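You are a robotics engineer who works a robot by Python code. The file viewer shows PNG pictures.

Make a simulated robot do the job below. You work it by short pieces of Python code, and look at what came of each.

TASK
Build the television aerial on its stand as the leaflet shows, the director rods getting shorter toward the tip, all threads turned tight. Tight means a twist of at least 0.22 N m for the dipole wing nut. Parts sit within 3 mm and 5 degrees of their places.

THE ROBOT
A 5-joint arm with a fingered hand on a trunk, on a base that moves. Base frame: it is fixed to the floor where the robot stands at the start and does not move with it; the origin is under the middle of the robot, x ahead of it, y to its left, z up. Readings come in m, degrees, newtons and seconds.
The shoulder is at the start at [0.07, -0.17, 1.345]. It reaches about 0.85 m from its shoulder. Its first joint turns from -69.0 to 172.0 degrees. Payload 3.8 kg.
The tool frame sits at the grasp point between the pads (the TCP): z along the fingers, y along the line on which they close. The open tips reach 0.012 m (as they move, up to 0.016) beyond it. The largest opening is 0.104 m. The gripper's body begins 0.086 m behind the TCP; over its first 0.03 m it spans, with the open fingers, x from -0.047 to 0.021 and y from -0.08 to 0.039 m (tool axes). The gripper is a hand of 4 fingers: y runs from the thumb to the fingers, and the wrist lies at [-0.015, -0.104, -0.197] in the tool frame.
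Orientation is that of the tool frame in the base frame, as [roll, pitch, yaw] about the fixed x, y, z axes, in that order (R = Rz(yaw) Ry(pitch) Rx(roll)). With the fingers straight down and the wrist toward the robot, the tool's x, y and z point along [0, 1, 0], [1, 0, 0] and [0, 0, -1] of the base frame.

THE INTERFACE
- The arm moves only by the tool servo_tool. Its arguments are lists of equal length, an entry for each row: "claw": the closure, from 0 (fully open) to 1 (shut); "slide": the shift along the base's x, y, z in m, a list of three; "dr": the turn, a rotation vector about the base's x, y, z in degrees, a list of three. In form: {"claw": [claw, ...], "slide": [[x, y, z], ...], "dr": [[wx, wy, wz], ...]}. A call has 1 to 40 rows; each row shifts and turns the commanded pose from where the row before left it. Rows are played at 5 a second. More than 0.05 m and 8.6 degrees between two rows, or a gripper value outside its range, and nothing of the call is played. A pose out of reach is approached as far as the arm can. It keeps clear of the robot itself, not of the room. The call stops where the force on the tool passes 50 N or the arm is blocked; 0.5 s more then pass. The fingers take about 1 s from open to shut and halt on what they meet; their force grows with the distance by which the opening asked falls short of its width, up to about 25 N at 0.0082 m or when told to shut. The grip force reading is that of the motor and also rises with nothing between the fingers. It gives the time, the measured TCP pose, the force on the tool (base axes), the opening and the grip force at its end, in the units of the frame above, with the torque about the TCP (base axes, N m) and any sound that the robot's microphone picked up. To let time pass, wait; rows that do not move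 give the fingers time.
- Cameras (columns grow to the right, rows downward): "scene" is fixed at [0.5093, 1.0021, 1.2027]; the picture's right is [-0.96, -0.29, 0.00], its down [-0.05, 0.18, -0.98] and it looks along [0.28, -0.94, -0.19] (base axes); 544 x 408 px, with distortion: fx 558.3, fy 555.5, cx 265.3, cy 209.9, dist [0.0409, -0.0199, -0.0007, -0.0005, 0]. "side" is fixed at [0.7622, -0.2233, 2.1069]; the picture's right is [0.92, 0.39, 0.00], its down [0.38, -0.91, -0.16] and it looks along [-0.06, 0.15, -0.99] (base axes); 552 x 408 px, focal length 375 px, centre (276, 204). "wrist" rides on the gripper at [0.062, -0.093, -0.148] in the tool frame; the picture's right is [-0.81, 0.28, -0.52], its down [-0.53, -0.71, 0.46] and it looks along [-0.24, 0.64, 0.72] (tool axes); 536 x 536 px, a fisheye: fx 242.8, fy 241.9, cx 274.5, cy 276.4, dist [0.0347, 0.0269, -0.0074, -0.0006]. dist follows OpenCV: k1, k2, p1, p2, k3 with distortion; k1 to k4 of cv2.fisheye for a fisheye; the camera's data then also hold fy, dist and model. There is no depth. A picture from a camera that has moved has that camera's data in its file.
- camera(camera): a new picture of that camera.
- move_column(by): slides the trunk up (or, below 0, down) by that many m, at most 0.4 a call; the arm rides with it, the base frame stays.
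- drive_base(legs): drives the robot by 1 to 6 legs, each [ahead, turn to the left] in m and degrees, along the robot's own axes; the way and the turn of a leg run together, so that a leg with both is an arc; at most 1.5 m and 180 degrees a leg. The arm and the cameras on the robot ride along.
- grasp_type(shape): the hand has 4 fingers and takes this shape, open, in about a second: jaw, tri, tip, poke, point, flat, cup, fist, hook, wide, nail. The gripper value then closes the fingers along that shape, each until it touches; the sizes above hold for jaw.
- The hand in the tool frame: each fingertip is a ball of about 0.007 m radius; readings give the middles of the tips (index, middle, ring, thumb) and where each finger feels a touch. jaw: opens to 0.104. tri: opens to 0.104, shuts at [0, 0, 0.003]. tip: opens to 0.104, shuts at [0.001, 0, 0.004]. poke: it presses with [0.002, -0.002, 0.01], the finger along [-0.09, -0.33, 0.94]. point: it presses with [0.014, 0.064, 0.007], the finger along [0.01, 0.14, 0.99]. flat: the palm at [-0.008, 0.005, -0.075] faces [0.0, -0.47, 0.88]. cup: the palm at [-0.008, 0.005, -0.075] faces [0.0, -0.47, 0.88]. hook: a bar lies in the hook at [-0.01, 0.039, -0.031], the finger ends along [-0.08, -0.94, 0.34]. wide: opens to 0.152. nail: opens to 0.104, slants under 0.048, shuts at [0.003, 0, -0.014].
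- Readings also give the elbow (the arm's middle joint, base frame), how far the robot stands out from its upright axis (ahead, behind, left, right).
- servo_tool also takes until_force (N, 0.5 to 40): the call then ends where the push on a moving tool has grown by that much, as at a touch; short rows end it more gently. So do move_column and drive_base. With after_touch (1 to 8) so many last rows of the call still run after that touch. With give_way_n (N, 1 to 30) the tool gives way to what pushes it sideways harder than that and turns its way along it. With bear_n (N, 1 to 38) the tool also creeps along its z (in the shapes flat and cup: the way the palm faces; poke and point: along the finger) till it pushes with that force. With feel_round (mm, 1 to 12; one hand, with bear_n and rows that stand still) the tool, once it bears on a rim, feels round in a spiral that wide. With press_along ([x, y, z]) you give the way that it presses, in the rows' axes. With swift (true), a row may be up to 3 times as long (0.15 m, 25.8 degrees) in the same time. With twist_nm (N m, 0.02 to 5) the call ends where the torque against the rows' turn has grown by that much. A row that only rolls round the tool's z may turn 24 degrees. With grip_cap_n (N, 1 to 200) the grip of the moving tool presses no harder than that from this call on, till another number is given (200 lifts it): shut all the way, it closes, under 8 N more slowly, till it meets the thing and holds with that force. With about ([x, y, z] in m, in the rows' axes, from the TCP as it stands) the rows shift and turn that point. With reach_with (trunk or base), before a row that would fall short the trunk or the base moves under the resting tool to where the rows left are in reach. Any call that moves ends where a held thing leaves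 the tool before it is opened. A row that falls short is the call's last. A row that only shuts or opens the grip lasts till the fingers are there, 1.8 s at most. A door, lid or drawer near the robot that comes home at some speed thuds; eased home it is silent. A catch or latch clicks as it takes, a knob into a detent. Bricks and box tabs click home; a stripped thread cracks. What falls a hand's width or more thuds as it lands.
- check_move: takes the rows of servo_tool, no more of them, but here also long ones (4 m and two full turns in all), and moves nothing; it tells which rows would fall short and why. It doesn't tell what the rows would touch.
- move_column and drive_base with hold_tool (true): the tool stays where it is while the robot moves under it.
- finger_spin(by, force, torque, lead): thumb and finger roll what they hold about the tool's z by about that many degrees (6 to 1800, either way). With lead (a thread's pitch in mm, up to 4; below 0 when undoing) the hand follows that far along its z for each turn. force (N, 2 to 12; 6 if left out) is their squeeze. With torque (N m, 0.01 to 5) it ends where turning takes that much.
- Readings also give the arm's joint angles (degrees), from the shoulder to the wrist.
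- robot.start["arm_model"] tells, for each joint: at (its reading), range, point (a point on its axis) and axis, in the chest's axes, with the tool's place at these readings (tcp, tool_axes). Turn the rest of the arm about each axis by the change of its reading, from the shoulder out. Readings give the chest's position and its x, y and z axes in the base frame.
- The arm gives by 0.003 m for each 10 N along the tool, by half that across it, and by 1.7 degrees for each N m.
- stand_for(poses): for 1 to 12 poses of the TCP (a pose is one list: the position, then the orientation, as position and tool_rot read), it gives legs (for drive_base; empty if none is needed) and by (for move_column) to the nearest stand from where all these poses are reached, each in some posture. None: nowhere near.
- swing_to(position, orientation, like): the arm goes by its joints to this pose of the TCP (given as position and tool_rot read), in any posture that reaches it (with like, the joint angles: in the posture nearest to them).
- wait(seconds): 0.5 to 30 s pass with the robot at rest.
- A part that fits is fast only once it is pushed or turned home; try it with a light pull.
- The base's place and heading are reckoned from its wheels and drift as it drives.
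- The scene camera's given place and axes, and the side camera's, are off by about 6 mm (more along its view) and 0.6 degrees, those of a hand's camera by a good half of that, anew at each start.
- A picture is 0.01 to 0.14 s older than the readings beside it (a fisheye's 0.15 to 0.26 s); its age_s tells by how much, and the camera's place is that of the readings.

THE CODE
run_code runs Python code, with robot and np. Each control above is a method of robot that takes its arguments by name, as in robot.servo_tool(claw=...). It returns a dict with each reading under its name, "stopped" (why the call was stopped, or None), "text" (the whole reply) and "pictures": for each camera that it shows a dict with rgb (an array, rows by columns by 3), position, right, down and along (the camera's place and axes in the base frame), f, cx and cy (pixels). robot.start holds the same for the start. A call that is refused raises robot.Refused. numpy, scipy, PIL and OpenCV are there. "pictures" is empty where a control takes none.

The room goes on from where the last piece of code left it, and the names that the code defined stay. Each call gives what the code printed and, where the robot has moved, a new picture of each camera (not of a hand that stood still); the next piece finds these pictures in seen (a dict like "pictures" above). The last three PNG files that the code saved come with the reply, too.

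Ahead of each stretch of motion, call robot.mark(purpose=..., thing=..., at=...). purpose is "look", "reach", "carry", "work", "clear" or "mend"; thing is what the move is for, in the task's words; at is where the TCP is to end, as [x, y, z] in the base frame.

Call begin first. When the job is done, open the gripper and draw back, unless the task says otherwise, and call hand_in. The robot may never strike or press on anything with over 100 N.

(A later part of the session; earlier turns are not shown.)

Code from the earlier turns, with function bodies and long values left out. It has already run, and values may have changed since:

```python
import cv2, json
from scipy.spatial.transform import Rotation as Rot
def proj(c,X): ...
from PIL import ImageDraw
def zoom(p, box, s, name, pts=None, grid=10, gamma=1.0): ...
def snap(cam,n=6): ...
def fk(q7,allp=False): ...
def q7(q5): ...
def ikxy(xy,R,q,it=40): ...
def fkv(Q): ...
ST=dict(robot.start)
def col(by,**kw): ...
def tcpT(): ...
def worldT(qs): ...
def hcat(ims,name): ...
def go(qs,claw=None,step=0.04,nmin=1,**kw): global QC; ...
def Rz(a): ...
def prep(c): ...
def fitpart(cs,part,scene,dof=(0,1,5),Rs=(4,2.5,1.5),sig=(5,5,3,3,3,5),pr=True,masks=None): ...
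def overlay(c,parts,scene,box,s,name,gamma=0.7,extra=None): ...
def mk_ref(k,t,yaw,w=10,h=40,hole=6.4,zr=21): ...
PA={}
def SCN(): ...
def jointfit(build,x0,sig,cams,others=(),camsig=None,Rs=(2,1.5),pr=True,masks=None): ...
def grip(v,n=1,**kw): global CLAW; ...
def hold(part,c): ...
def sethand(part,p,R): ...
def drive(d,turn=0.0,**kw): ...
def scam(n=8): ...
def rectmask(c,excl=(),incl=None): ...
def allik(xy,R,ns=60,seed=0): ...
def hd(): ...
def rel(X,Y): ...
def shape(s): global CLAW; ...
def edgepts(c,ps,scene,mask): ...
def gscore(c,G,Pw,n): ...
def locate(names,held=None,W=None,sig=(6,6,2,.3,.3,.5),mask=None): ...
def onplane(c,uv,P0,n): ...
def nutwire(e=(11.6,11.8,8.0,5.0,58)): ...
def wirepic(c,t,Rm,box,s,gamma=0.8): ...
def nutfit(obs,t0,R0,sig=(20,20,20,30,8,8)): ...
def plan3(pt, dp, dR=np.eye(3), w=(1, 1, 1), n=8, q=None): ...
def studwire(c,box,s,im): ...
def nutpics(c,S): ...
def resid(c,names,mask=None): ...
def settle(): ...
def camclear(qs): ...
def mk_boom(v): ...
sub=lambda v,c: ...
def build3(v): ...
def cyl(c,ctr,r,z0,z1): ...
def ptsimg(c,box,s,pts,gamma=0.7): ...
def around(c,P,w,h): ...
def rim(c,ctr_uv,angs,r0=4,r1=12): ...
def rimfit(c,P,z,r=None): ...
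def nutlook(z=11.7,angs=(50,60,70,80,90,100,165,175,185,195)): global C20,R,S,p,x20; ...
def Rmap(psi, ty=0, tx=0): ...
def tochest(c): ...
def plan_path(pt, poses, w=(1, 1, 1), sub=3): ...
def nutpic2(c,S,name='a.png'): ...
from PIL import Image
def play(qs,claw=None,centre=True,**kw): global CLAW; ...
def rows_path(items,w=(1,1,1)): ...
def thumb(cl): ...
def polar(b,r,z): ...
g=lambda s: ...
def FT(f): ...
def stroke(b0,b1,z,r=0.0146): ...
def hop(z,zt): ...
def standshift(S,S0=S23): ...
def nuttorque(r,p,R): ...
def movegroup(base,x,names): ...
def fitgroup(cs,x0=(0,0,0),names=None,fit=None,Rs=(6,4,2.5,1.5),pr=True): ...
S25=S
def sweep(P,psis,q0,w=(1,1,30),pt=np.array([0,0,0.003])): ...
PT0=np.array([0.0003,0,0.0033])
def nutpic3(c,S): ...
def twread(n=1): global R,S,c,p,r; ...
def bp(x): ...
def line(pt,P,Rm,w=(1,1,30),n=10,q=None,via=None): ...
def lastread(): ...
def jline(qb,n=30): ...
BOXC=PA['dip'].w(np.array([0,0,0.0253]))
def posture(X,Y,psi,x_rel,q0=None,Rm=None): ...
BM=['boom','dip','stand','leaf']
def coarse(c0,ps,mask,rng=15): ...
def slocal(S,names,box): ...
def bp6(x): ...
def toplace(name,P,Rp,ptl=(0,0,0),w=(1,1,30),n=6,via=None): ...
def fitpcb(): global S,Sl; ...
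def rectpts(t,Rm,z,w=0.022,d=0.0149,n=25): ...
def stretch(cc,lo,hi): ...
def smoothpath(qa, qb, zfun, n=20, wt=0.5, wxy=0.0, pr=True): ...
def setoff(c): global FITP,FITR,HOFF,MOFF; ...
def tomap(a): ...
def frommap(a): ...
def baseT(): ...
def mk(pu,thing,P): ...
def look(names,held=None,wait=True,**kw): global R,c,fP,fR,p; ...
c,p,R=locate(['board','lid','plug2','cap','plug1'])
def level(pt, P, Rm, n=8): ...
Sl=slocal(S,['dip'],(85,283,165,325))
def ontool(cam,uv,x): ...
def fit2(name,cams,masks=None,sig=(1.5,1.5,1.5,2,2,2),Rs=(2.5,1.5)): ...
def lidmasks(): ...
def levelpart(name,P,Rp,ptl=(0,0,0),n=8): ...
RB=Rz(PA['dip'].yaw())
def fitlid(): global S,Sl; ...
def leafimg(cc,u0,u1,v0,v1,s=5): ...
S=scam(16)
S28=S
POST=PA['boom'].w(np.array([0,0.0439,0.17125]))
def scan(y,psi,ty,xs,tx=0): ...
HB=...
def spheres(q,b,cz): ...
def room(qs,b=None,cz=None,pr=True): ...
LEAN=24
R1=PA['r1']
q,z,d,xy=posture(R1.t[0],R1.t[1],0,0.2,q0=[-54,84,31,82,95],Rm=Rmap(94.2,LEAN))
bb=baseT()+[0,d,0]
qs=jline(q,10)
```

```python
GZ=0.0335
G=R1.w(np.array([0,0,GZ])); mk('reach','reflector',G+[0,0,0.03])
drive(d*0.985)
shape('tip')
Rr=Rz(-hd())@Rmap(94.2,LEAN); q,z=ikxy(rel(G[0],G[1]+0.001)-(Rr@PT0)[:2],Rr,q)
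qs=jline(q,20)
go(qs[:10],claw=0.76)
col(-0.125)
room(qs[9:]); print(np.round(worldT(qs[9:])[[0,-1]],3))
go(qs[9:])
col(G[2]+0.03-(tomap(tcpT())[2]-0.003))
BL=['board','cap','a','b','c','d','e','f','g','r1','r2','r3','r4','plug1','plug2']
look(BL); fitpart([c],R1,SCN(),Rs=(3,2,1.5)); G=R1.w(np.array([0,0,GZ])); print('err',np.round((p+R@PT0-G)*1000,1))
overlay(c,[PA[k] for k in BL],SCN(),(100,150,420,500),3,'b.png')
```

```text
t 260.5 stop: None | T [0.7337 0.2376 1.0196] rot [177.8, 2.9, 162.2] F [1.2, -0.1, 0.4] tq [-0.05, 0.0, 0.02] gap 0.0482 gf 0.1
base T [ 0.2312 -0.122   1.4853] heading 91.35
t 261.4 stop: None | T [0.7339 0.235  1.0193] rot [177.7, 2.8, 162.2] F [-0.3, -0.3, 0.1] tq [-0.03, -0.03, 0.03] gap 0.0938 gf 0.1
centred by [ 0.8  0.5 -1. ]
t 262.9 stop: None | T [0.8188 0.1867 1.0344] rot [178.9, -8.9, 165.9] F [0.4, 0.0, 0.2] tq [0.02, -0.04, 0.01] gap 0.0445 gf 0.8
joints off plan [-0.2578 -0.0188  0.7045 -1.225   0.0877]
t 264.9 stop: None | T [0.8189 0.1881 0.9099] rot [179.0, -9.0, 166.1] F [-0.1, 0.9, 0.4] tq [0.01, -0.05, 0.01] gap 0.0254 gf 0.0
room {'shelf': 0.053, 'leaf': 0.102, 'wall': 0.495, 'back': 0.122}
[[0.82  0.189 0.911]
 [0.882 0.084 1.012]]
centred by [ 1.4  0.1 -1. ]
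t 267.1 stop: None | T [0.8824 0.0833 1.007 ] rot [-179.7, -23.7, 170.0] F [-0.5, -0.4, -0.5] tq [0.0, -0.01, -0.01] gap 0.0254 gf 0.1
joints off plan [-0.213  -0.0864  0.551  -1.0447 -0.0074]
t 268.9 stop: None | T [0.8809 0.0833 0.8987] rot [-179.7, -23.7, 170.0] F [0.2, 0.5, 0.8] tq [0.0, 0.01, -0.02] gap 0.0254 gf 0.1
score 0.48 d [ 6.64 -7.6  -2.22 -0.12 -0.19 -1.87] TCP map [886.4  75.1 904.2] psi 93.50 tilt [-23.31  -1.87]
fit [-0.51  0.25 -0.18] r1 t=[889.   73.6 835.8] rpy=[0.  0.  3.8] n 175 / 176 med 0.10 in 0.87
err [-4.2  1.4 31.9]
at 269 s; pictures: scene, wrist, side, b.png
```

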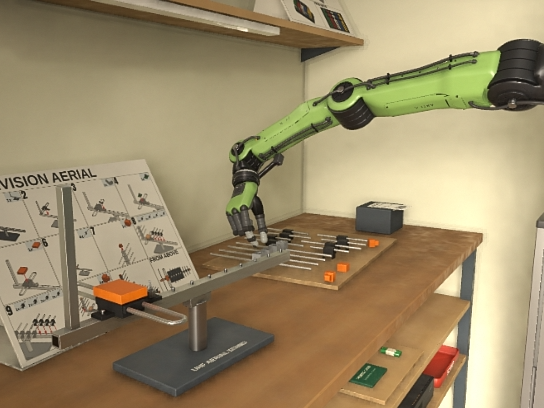

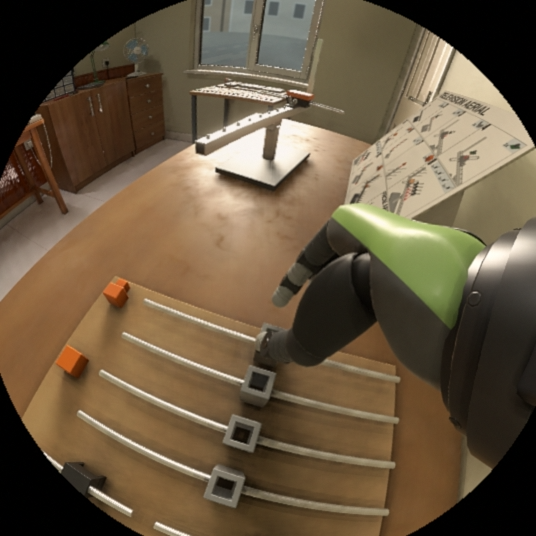

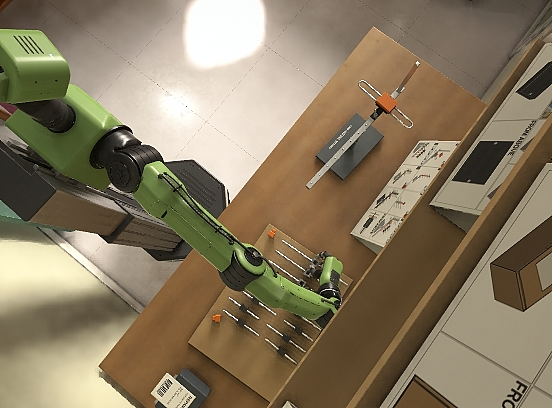

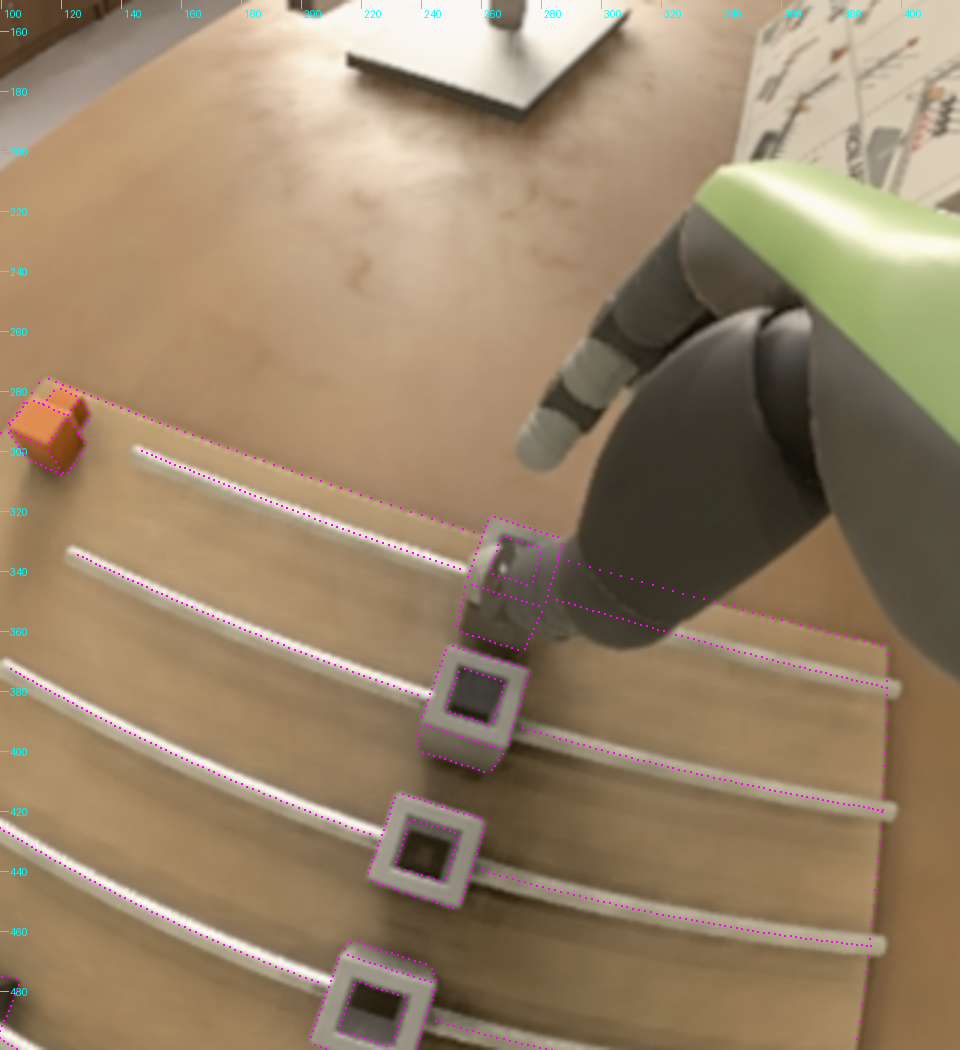

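```python
C30=c; print(PA['r3'].boxes,PA['r3'].rods,PA['r3'].segs[0],PA['boom'].boxes)
def br(x): return [mk_ref(k,np.array([x[k+'x'],x[k+'y'],835.8]),x[k+'a'],w=x['w'],h=x['h'],hole=x['hole'],zr=x['zr']) for k in ('r2','r3','r4')]
x0=dict(w=11,h=39.4,hole=6.2,zr=22)
for k in ('r2','r3','r4'): x0.update({k+'x':PA[k].t[0]*1000,k+'y':PA[k].t[1]*1000,k+'a':PA[k].yaw()})
out,_=jointfit(br,x0,{'*':1.0,'h':0.7,'zr':1},[c],Rs=(2,1.5))
ps=br(out); overlay(c,ps,ps,(195,355,295,505),7,'a.png')
```

```text
[array([-0.011 ,  0.011 , -0.011 ,  0.011 ,  0.    ,  0.0394])] [array([-0.13  ,  0.    ,  0.0219, -0.011 ,  0.    ,  0.0219,  0.0025]), array([0.011 , 0.    , 0.0219, 0.13  , 0.    , 0.0219, 0.0025])] [-0.006  -0.006   0.0394  0.006  -0.006   0.0394] [array([-0.0089,  0.0089, -0.4041,  0.0665, -0.0171,  0.    ]), array([-0.0061,  0.0061,  0.0378,  0.05  ,  0.    ,  0.1712])]
{'w': 11.36, 'h': 34.12, 'hole': 6.74, 'zr': 17.36, 'r2x': 892.61, 'r2y': 34.65, 'r2a': 3.78, 'r3x': 895.72, 'r3y': -6.35, 'r3a': 4.22, 'r4x': 898.8, 'r4y': -47.24, 'r4a': 4.21} n 626 med 0.12
at 269 s; pictures: a.png
```

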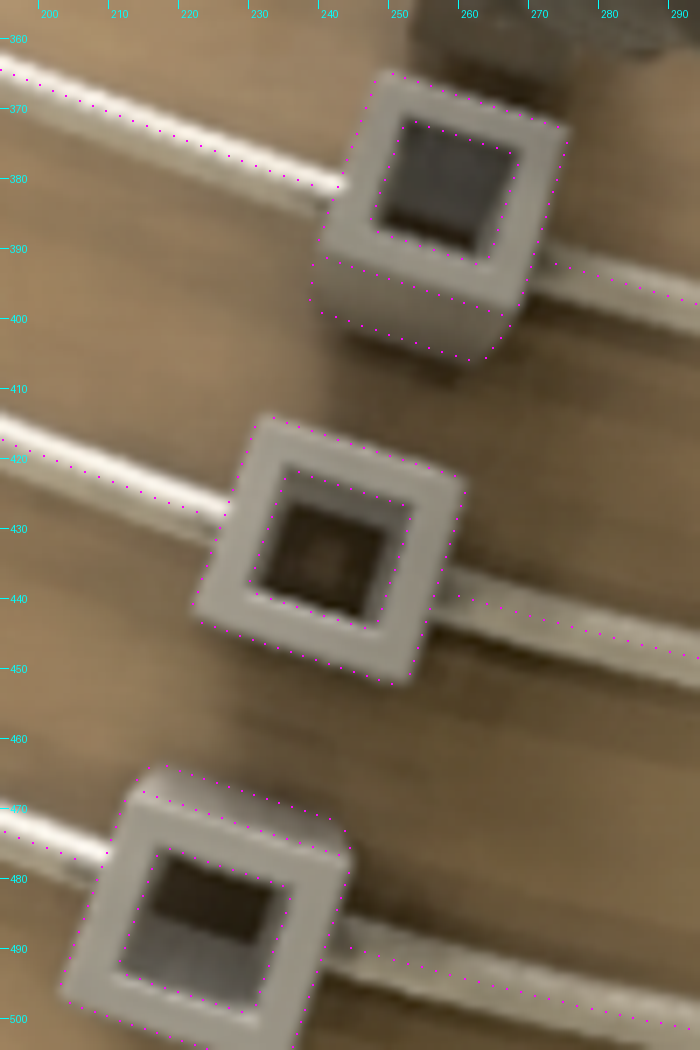

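```python
for k in ('r1','r2','r3','r4'): PA[k]=mk_ref(k,PA[k].t*1000,PA[k].yaw(),w=11,h=39.6,hole=6.5,zr=21.5)
R1=PA['r1']; G=R1.w(np.array([0,0.0008,GZ]))
qs,z=level(PT0,G,Rmap(R1.yaw()+90,LEAN),n=3); print(z-G[2])
mk('reach','reflector',G)
go(qs,claw=0.755,nmin=2)
col(-(z-G[2])+0.016)
look(BL); fitpart([c],R1,SCN(),Rs=(3,2,1.5)); G=R1.w(np.array([0,0.0008,GZ])); print('err',np.round((p+R@PT0-G)*1000,1)); lastread()
overlay(c,[PA[k] for k in ('r1','r2')],SCN(),around(c,G,130,130),7,'b.png')
```

```text
0.047330478641921525
t 270.3 stop: None | T [0.8864 0.0838 0.9139] rot [179.9, -24.6, 170.7] F [-0.1, 0.6, 0.2] tq [0.0, 0.02, 0.0] gap 0.0254 gf 0.1
joints off plan [-0.3792 -0.0234  0.7629 -1.025  -0.0312]
t 271.3 stop: None | T [0.8847 0.0826 0.8841] rot [179.9, -24.3, 170.7] F [0.3, -0.3, -0.1] tq [0.02, -0.01, 0.0] gap 0.0254 gf 0.0
score 0.47 d [ 6.44 -8.63 -2.44  0.02 -0.11 -1.77] TCP map [890.1  74.5 888.7] psi 93.86 tilt [-24.07  -1.62]
fit [ 0.86  0.18 -0.06] r1 t=[889.9  73.7 835.8] rpy=[0.   0.   3.74] n 213 / 218 med 0.13 in 0.86
err [-1.3 -0.1 16.5]
F [ 0.1 -0.3 -0.2] tips [[-0.0001, 0.0192, 0.0036], [-0.0089, -0.0036, -0.0467], [-0.0251, -0.0072, -0.0555], [0.0001, -0.0211, 0.0035]] touch None gap 0.0254 gf 0.0 []
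at 272 s; pictures: scene, wrist, side, b.png
```

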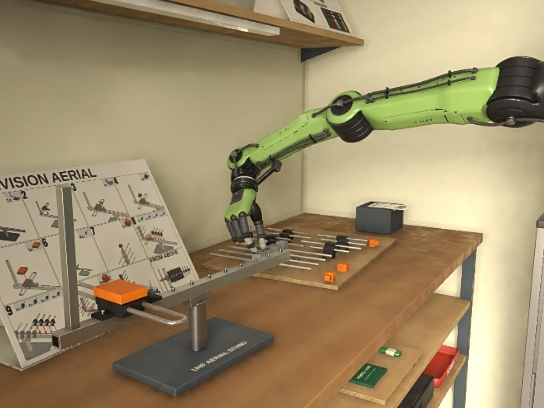

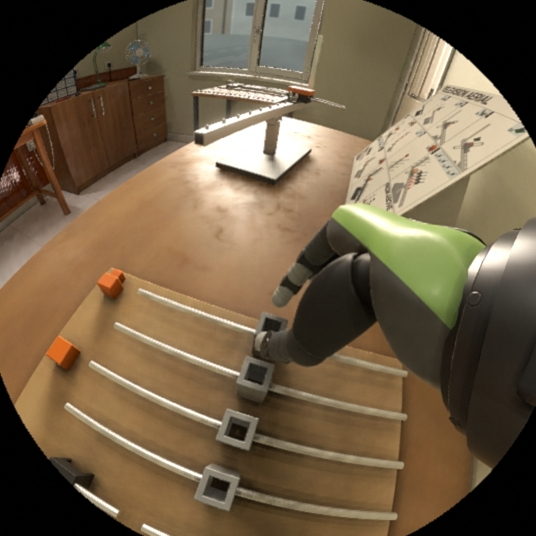

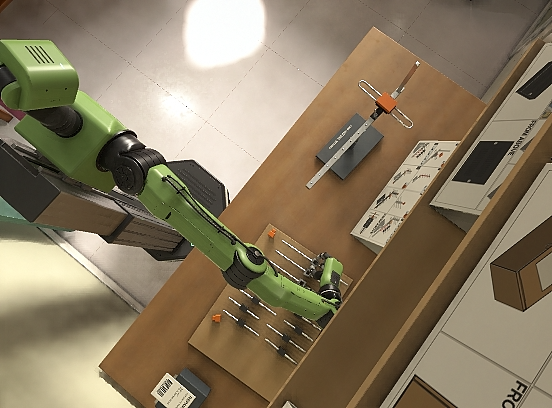

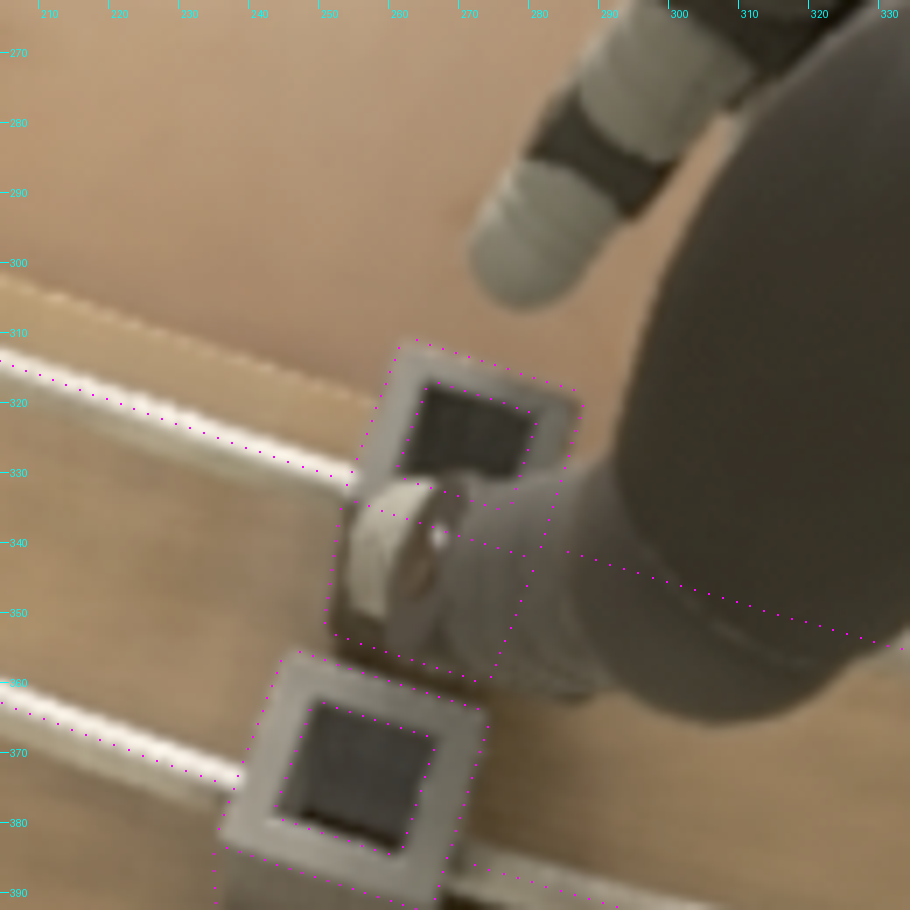

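```python
r=col(-0.017,until_force=2.5)
grip(0.9,2,grip_cap_n=8)
mk('carry','reflector',POST+[0,0,0.045]); zc=ST['chest position'][2]
col(0.06)
def infit(name,dz,names,dof=(0,1,3,4,5),masks=None):
    PA[name].t=PA[name].t+[0,0,dz]; look(names); lastread()
    fitpart([c],PA[name],SCN(),dof=dof,sig=(2,2,1,3,3,4),Rs=(4,2.5,1.5),masks=masks); hold(PA[name],c)
BL.remove('r1'); infit('r1',0.06,BL)
overlay(c,[PA[k] for k in ('r1','r2')],SCN(),(90,230,460,420),3.6,'b.png')
```

```text
t 273.4 stop: None | T [0.888  0.0831 0.8659] rot [179.9, -24.5, 170.7] F [-0.5, -0.2, -0.3] tq [0.0, -0.02, -0.02] gap 0.0254 gf 0.0
t 274.7 stop: None | T [0.8876 0.083  0.8659] rot [179.9, -24.5, 170.7] F [0.1, 0.2, 0.3] tq [-0.04, 0.02, 0.0] gap 0.0181 gf 7.8
tips [[0.0014, 0.0163, 0.004], [-0.0091, -0.004, -0.0535], [-0.0249, -0.0067, -0.0608], [0.0001, -0.0164, 0.0034]] touch [[0.0011, 0.0114, 0.0043], None, None, [0.0001, -0.0114, 0.0034]]
t 276.0 stop: None | T [0.8853 0.0829 0.9245] rot [179.9, -24.5, 170.7] F [-0.1, 0.4, 0.2] tq [0.0, 0.01, -0.03] gap 0.0181 gf 7.6
score 0.55 d [ 5.77 -7.89 -1.49 -0.04 -0.2  -1.92] TCP map [890.2  74.2 931.2] psi 94.05 tilt [-24.3   -1.69]
F [-0.1 -0.2  0. ] tips [[0.0014, 0.0163, 0.004], [-0.0081, -0.0028, -0.0587], [-0.0254, -0.0039, -0.0662], [0.0001, -0.0164, 0.0034]] touch [[0.0005, 0.0109, 0.0046], None, None, [-0.0005, -0.0106, 0.003]] gap 0.0181 gf 8.0 []
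fit [-0.03  0.03 -1.53 -1.23  0.12] r1 t=[889.8  73.8 895.8] rpy=[-1.61 -1.12  3.87] n 201 / 203 med 0.14 in 0.88
in hand [-14.3  -0.4  32.4] [ -1.51 -25.49  -0.21]
at 277 s; pictures: scene, wrist, side, b.png
```

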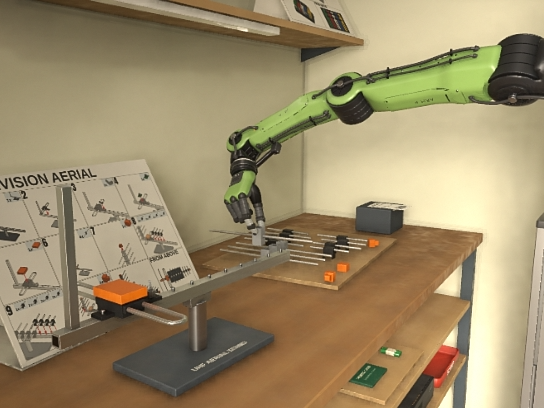

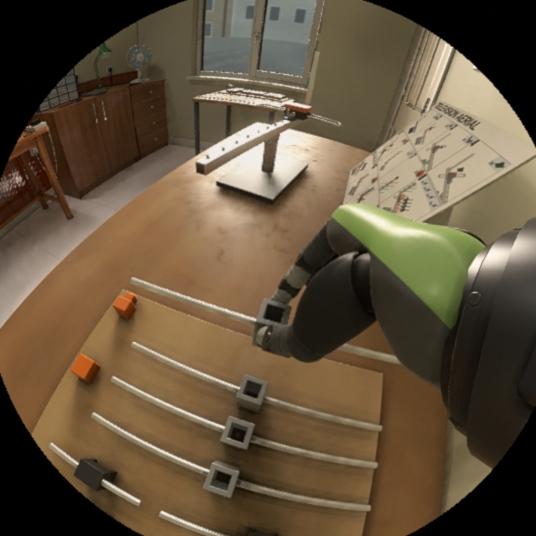

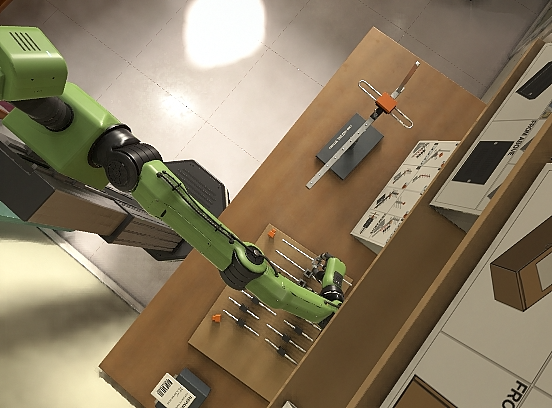

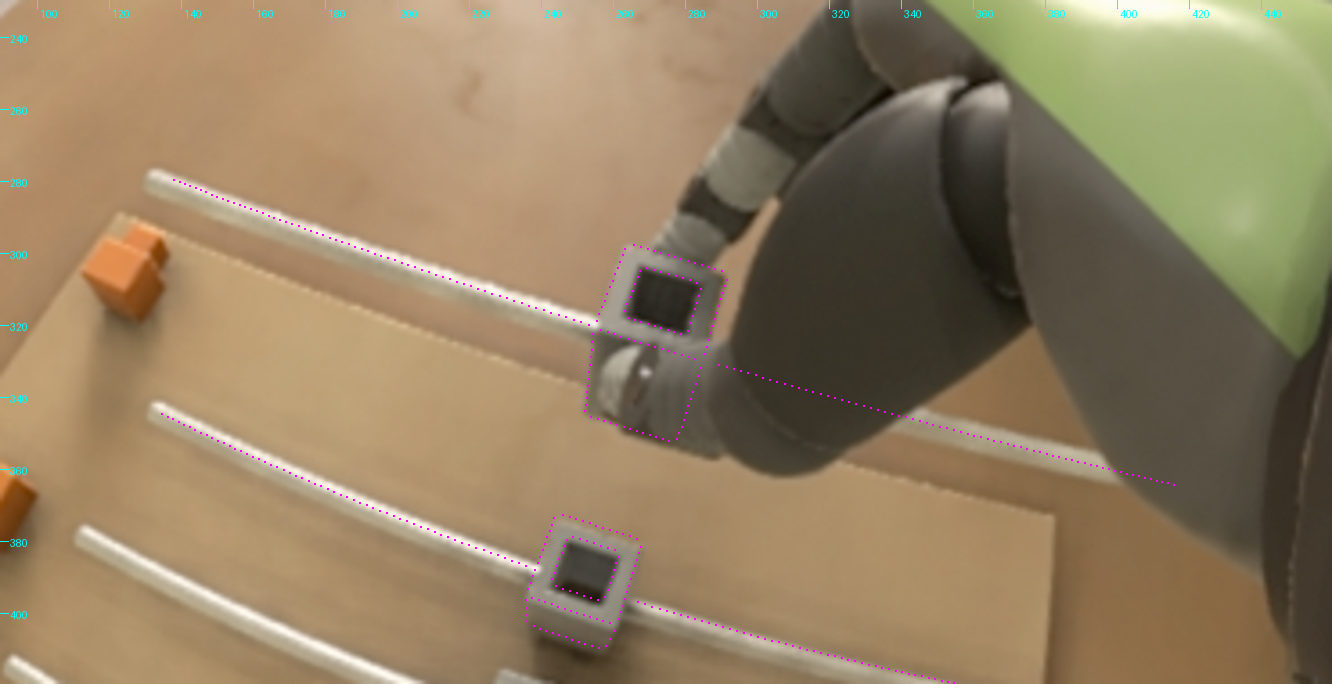

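```python
def carry_ref(name,xr=0.452):
    h=PA[name].inhand; Rt=Rz(PA['boom'].yaw())@h[1].T; T=POST-Rt@h[0]
    q,z,d,xy=posture(T[0],T[1],0,xr,q0=[-46,101,74,34,121],Rm=Rt); qs=jline(q,20)
    print(np.round(q),round(z,3),round(d,3)); W_=worldT(qs); print('min z',W_[:,2].min().round(3),'end',np.round(W_[-1],3)); m=room(qs); assert m['shelf']>0.025 and W_[:,2].min()>0.995
    go(qs)
    need=T[2]+0.012-tomap(tcpT())[2]; print('need',need,ST['trunk travel left (down, up)'])
    col(min(need,ST['trunk travel left (down, up)'][1]-0.002))
    sethand(PA[name],tomap(tcpT()),Rt); assert PA[name].t[2]>POST[2]+0.007,PA[name].t
    drive(d*0.99)
col(1.36-ST['chest position'][2])
carry_ref('r1')
BM=['boom','dip','stand','leaf','lid']
look(BM,held='r1'); lastread(); S=scam(16)
overlay(c,[PA[k] for k in BM+['r1']],SCN(),(90,180,460,520),3,'b.png')
overlay(S,[PA[k] for k in ('r1','boom')],SCN(),(10,120,130,220),9,'a.png')
```

```text
t 278.3 stop: None | T [0.8877 0.0824 1.0248] rot [179.9, -24.5, 170.7] F [0.2, -0.5, -0.3] tq [0.02, 0.02, 0.01] gap 0.0181 gf 8.2
[-44. 101.  73.  35. 120.] -0.312 0.353
min z 1.022 end [0.741 0.339 1.048]
room {'shelf': 0.044, 'leaf': 0.119, 'wall': 0.498, 'back': 0.123}
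centred by [-1.2 -0.8  0.9]
t 280.8 stop: None | T [0.7414 0.3387 1.0465] rot [178.4, -25.3, 163.1] F [0.4, 0.1, -0.5] tq [0.01, 0.01, 0.0] gap 0.0181 gf 8.3
need 0.10981358671595998 [-0.814, 0.126]
t 282.6 stop: None | T [0.741  0.3378 1.1561] rot [178.5, -25.4, 163.2] F [0.2, 0.5, -0.8] tq [-0.03, -0.01, -0.04] gap 0.0181 gf 8.6
t 285.4 stop: None | T [0.7271 0.6956 1.156 ] rot [178.6, -25.3, 163.4] F [-0.1, 0.1, -0.2] tq [0.0, 0.01, 0.02] gap 0.0181 gf 8.2
base T [0.2196 0.2315 1.47  ] heading 91.57
score 0.70 d [29.81 -6.15 -3.22  0.22 -0.26 -1.62] TCP map [ 757.   689.4 1162. ] psi 86.28 tilt [-24.89   2.97]
F [-0. -0. -0.] tips [[0.0014, 0.0163, 0.004], [-0.0081, -0.0028, -0.0587], [-0.0254, -0.0039, -0.0662], [0.0013, -0.0168, 0.0033]] touch [[0.0009, 0.0116, 0.0038], None, None, [0.0016, -0.0113, 0.0026]] gap 0.0181 gf 8.0 []
at 286 s; pictures: scene, wrist, side, b.png, a.png
```

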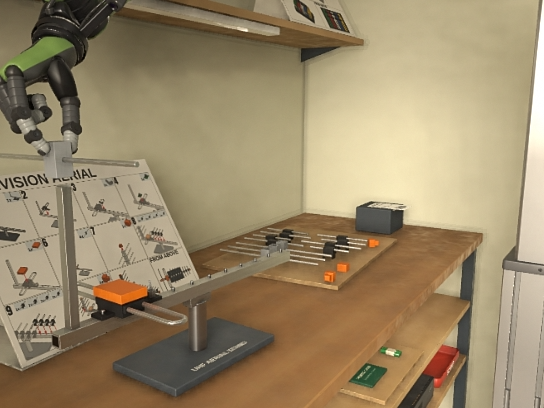

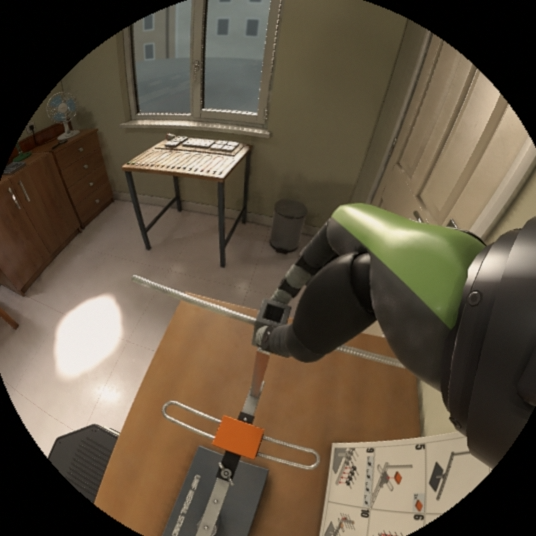

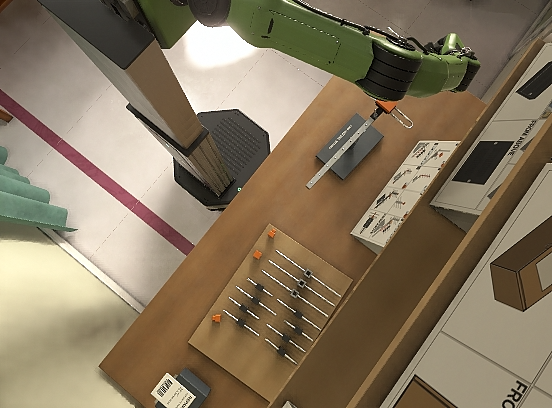

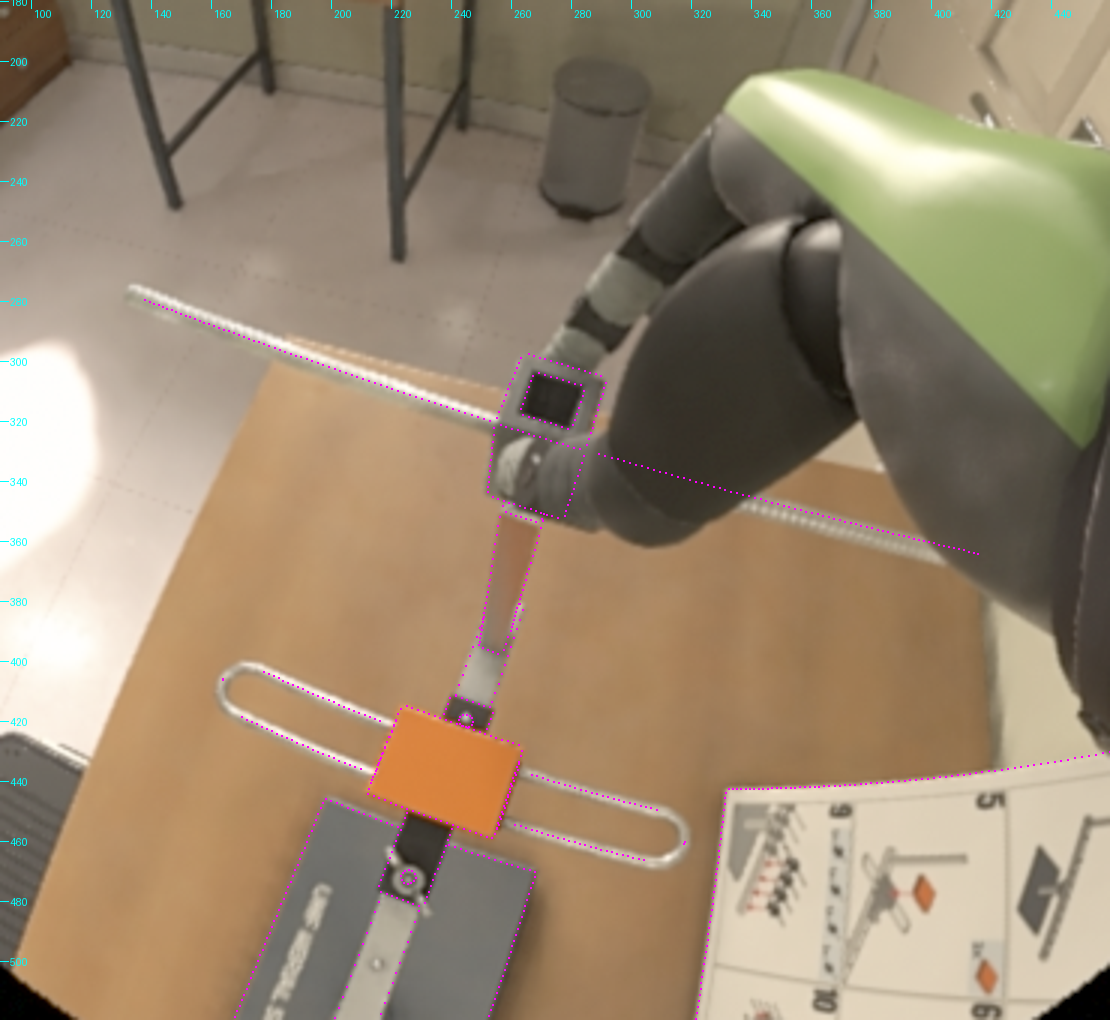

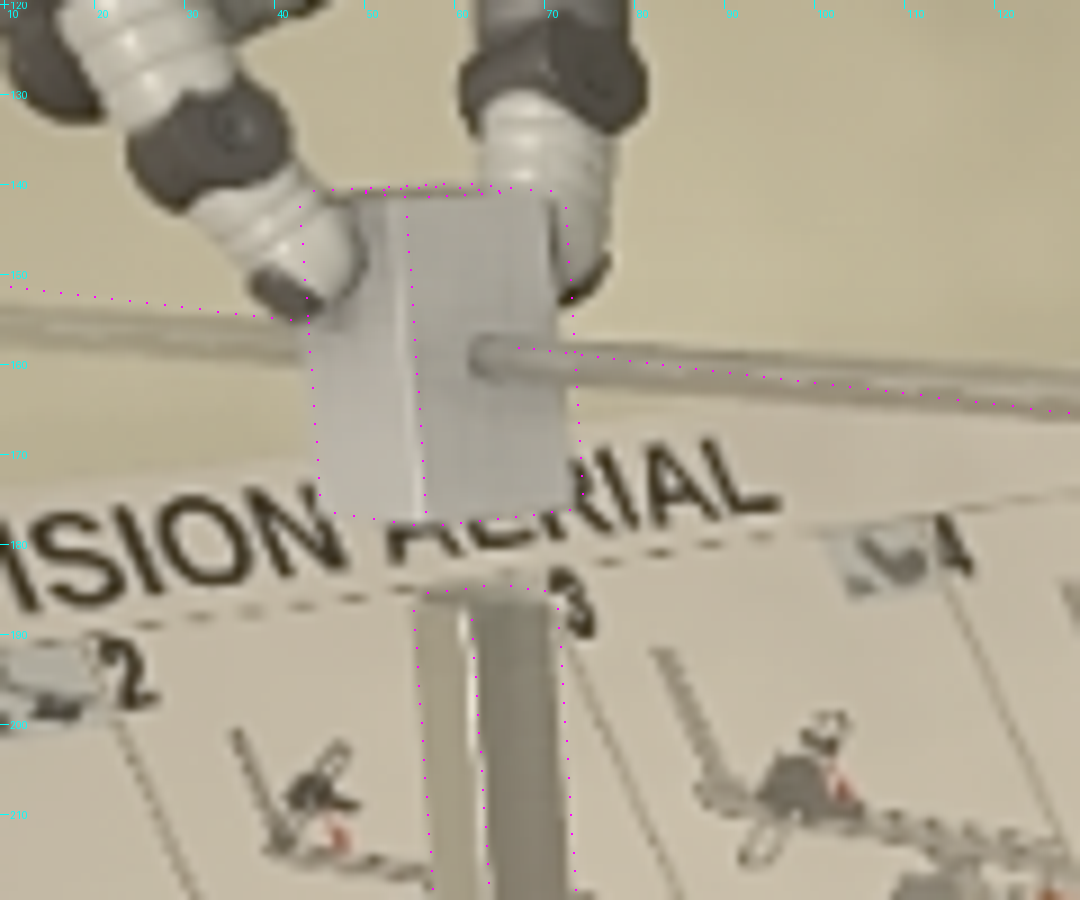

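```python
RBM=Rz(PA['boom'].yaw())
def fitref(name,pic=True,Rs=(4,2.5,1.5)):
    global S,Sl
    S=scam(16); Sl=slocal(S,['boom'],(45,183,95,300)); P_=PA[name]
    mw=rectmask(c,excl=[[(254,326),(290,326),(296,300),(340,300),(345,370),(254,360)]])
    u,v=proj(Sl,p)[0]; ms=rectmask(Sl,excl=[[(u-40,v-40),(u-6,v-40),(u-6,v+10),(u-40,v+10)],[(u+4,v-40),(u+30,v-40),(u+30,v+9),(u+4,v+9)]])
    fit2(name,[c,Sl],[mw,ms],Rs=Rs)
    print('bottom vs post top',np.round(RBM.T@(P_.t-POST)*1000,2),'rot',np.round(Rot.from_matrix(RBM.T@P_.R).as_euler('xyz',degrees=True),2))
    if pic:
        hcat([overlay(c,[P_,PA['boom']],SCN(),around(c,P_.t+[0,0,0.012],80,100),8,None),overlay(Sl,[P_,PA['boom']],SCN(),around(Sl,P_.t+[0,0,0.012],80,80),10,None)],'a.png')
fitref('r1')
```

```text
cam d [-0.    0.    0.    0.12  0.01 -0.03] n 141 / 141 med 0.34 in 0.67
fit [-0.75  0.44 -1.2  -0.62  1.04 -0.52] r1 t=[ 755.5  690.4 1125.3] rpy=[-0.74  0.56 -4.43] n 389 / 421 med 0.17 in 0.82
in hand [-14.1  -0.1  33.9] [ -1.95 -24.5   -0.8 ]
bottom vs post top [-0.04  3.57  9.81] rot [-0.74  0.56 -0.01]
at 286 s; pictures: a.png
```

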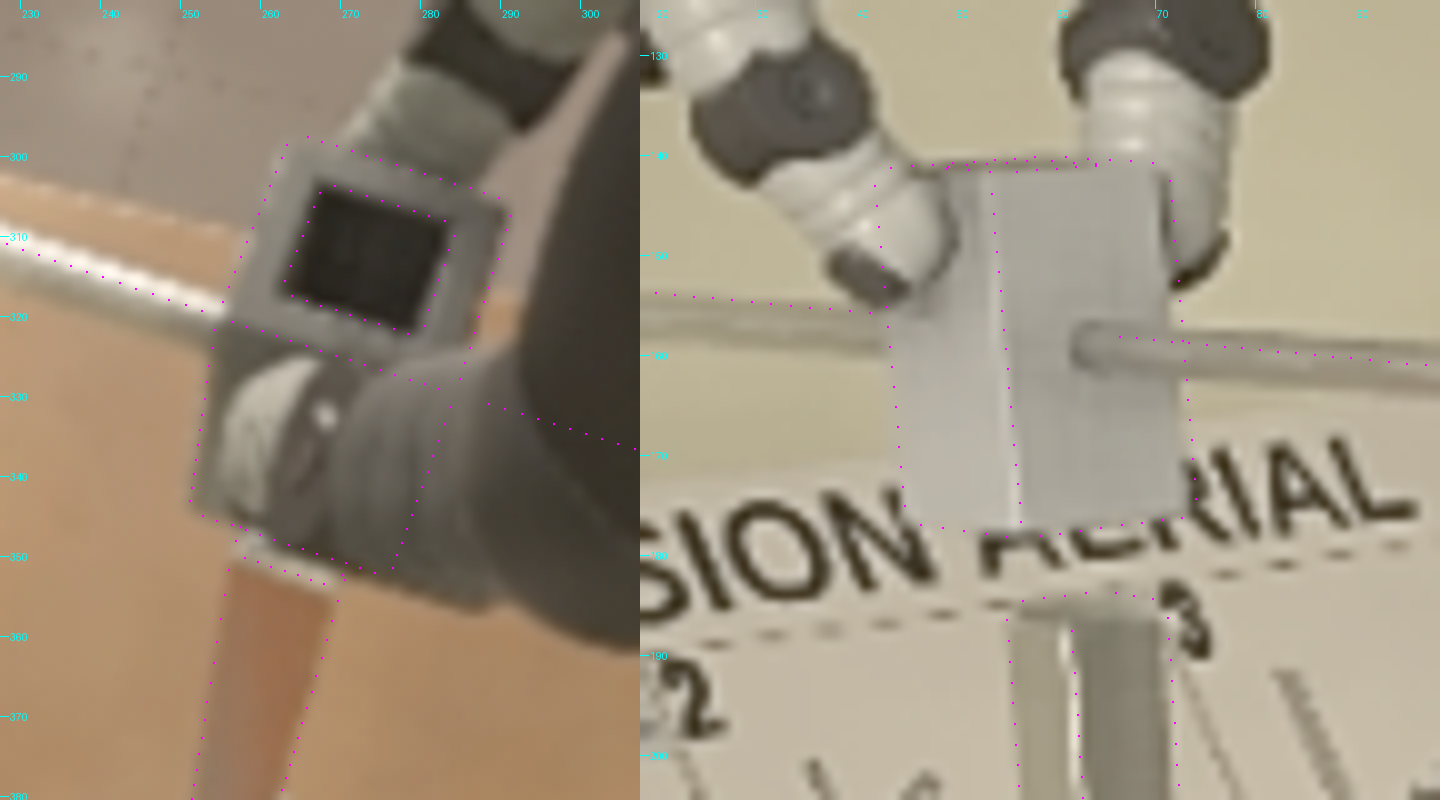

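```python
def centre_on(name,P,Rp,gap,n=3):
    qs,z=levelpart(name,P,Rp,n=n); go(qs,nmin=2)
    if gap is not None and abs(z-P[2]-gap)>0.0015: col(-(z-P[2]-gap))
mk('carry','reflector',POST+[0,0,0.04])
centre_on('r1',POST,RBM,0.003)
look(BM,held='r1'); fitref('r1',Rs=(2.5,1.5))
```

```text
t 286.8 stop: None | T [0.7284 0.6908 1.1481] rot [178.1, -24.9, 163.7] F [0.2, 0.1, -0.6] tq [-0.01, -0.02, 0.0] gap 0.0179 gf 8.1
score 0.70 d [29.89 -4.49 -2.13  0.29 -0.47 -1.63] TCP map [ 756.8  686.  1153.5] psi 86.29 tilt [-24.22   3.31]
cam d [-0.    0.    0.    0.08 -0.12 -0.04] n 136 / 136 med 0.34 in 0.66
fit [-0.21 -1.18  0.32 -1.08  0.81  1.18] r1 t=[ 755.5  686.1 1117.1] rpy=[-1.45  0.65 -3.26] n 393 / 413 med 0.28 in 0.72
in hand [-13.8  -1.3  33.6] [ -3.6  -23.73   0.46]
bottom vs post top [ 0.36 -0.74  1.61] rot [-1.45  0.65  1.16]
at 287 s; pictures: scene, wrist, side, a.png
```

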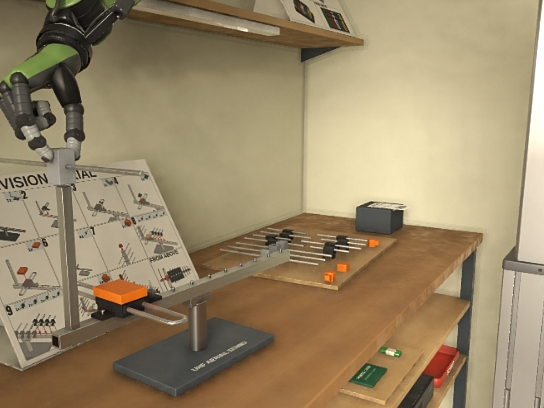

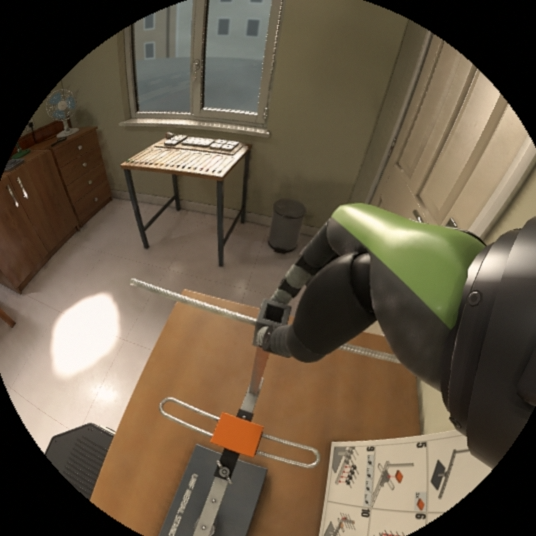

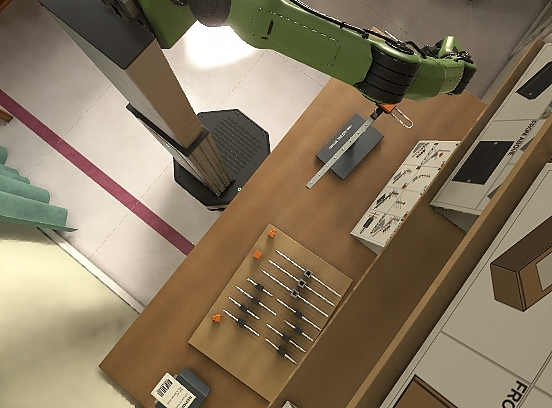

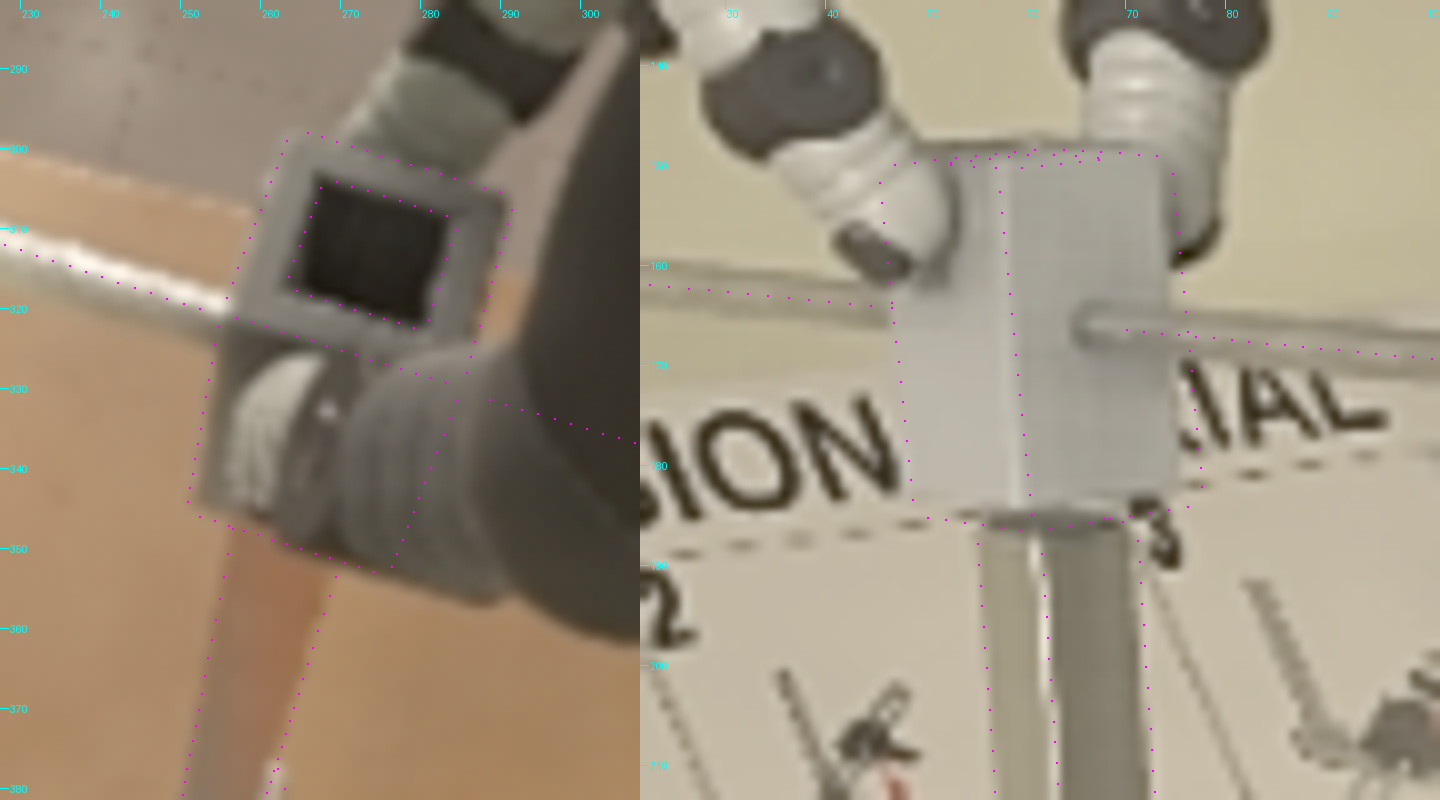

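```python
SC0=slocal(dict(S28),['boom'],(45,178,95,300)); print(SC0['d'])
def scfix(n=16):
    S_=snap('scene',n); cc=dict(SC0); cc.update(rgb=S_['rgb'],rgbf=S_['rgbf']); cc.pop('feat',None); cc.pop('G',None); return prep(cc)
def rect_view(cam,O,U,V,us,vs,gamma=0.8):
    u,v=np.meshgrid(us,vs); X=O+u[...,None]*U+v[...,None]*V; uv=proj(cam,X.reshape(-1,3)).reshape(len(vs),len(us),2).astype(np.float32)
    return cv2.remap(cam['rgbf'].astype(np.float32),uv[...,0],uv[...,1],cv2.INTER_CUBIC)
Sl=scfix(24); vd=POST-Sl['position']; vd[2]=0; vd/=np.linalg.norm(vd); Rt_=np.array([vd[1],-vd[0],0]); print(Rt_)
im=rect_view(Sl,POST,Rt_,np.array([0,0,-1.]),np.arange(-24,24.01,0.05)*1e-3,np.arange(-20,16.01,0.05)*1e-3)
I=Image.fromarray(np.clip((im-110)*2.6,0,255).astype(np.uint8)); d_=ImageDraw.Draw(I)
for k in range(-20,21,2): x=(k+24)*20; d_.line([x,0,x,10 if k%10 else 25],fill=(255,0,0)); d_.line([x,395,x,405],fill=(255,0,0))
I.save('a.png')
```

```text
cam d [-0.    0.    0.    0.09 -0.04 -0.03] n 136 / 136 med 0.31 in 0.70
[-0.      0.0001  0.      0.0947 -0.0393 -0.03  ]
[-0.6129 -0.7902  0.    ]
at 287 s; pictures: a.png
```

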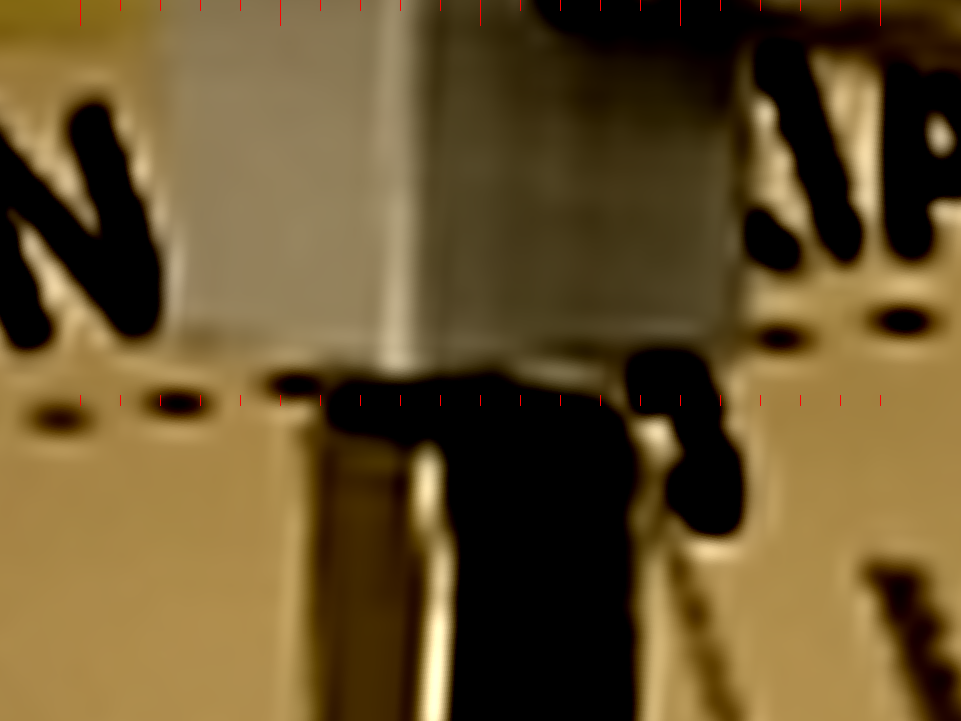

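```python
def ticks(im,x0,s,rows=(0,),lo=0,hi=255,gamma=1):
    I=Image.fromarray((255*np.clip((im-lo)/(hi-lo),0,1)**gamma).astype(np.uint8)); d_=ImageDraw.Draw(I)
    for k in range(int(np.ceil(x0/2))*2,int(-x0)+1,2):
        for y in rows: x=(k-x0)*s; d_.line([x,y,x,y+(8 if k%10 else 20)],fill=(255,0,0))
    return I
ex,ey=RBM[:,0],RBM[:,1]; dn=np.array([0,0,-1.])
a=rect_view(c,POST-ey*0.0107,ex,dn,np.arange(-18,18.01,0.05)*1e-3,np.arange(-45,5.01,0.08)*1e-3)
b=rect_view(c,POST-ey*0.006,ex,dn,np.arange(-18,18.01,0.05)*1e-3,np.arange(5,55.01,0.08)*1e-3)
hcat([ticks(a,-18,20,(0,300,520),20,200),ticks(b,-18,20,(0,150,400),20,200)],'a.png')
```

```text
at 287 s; pictures: a.png
```

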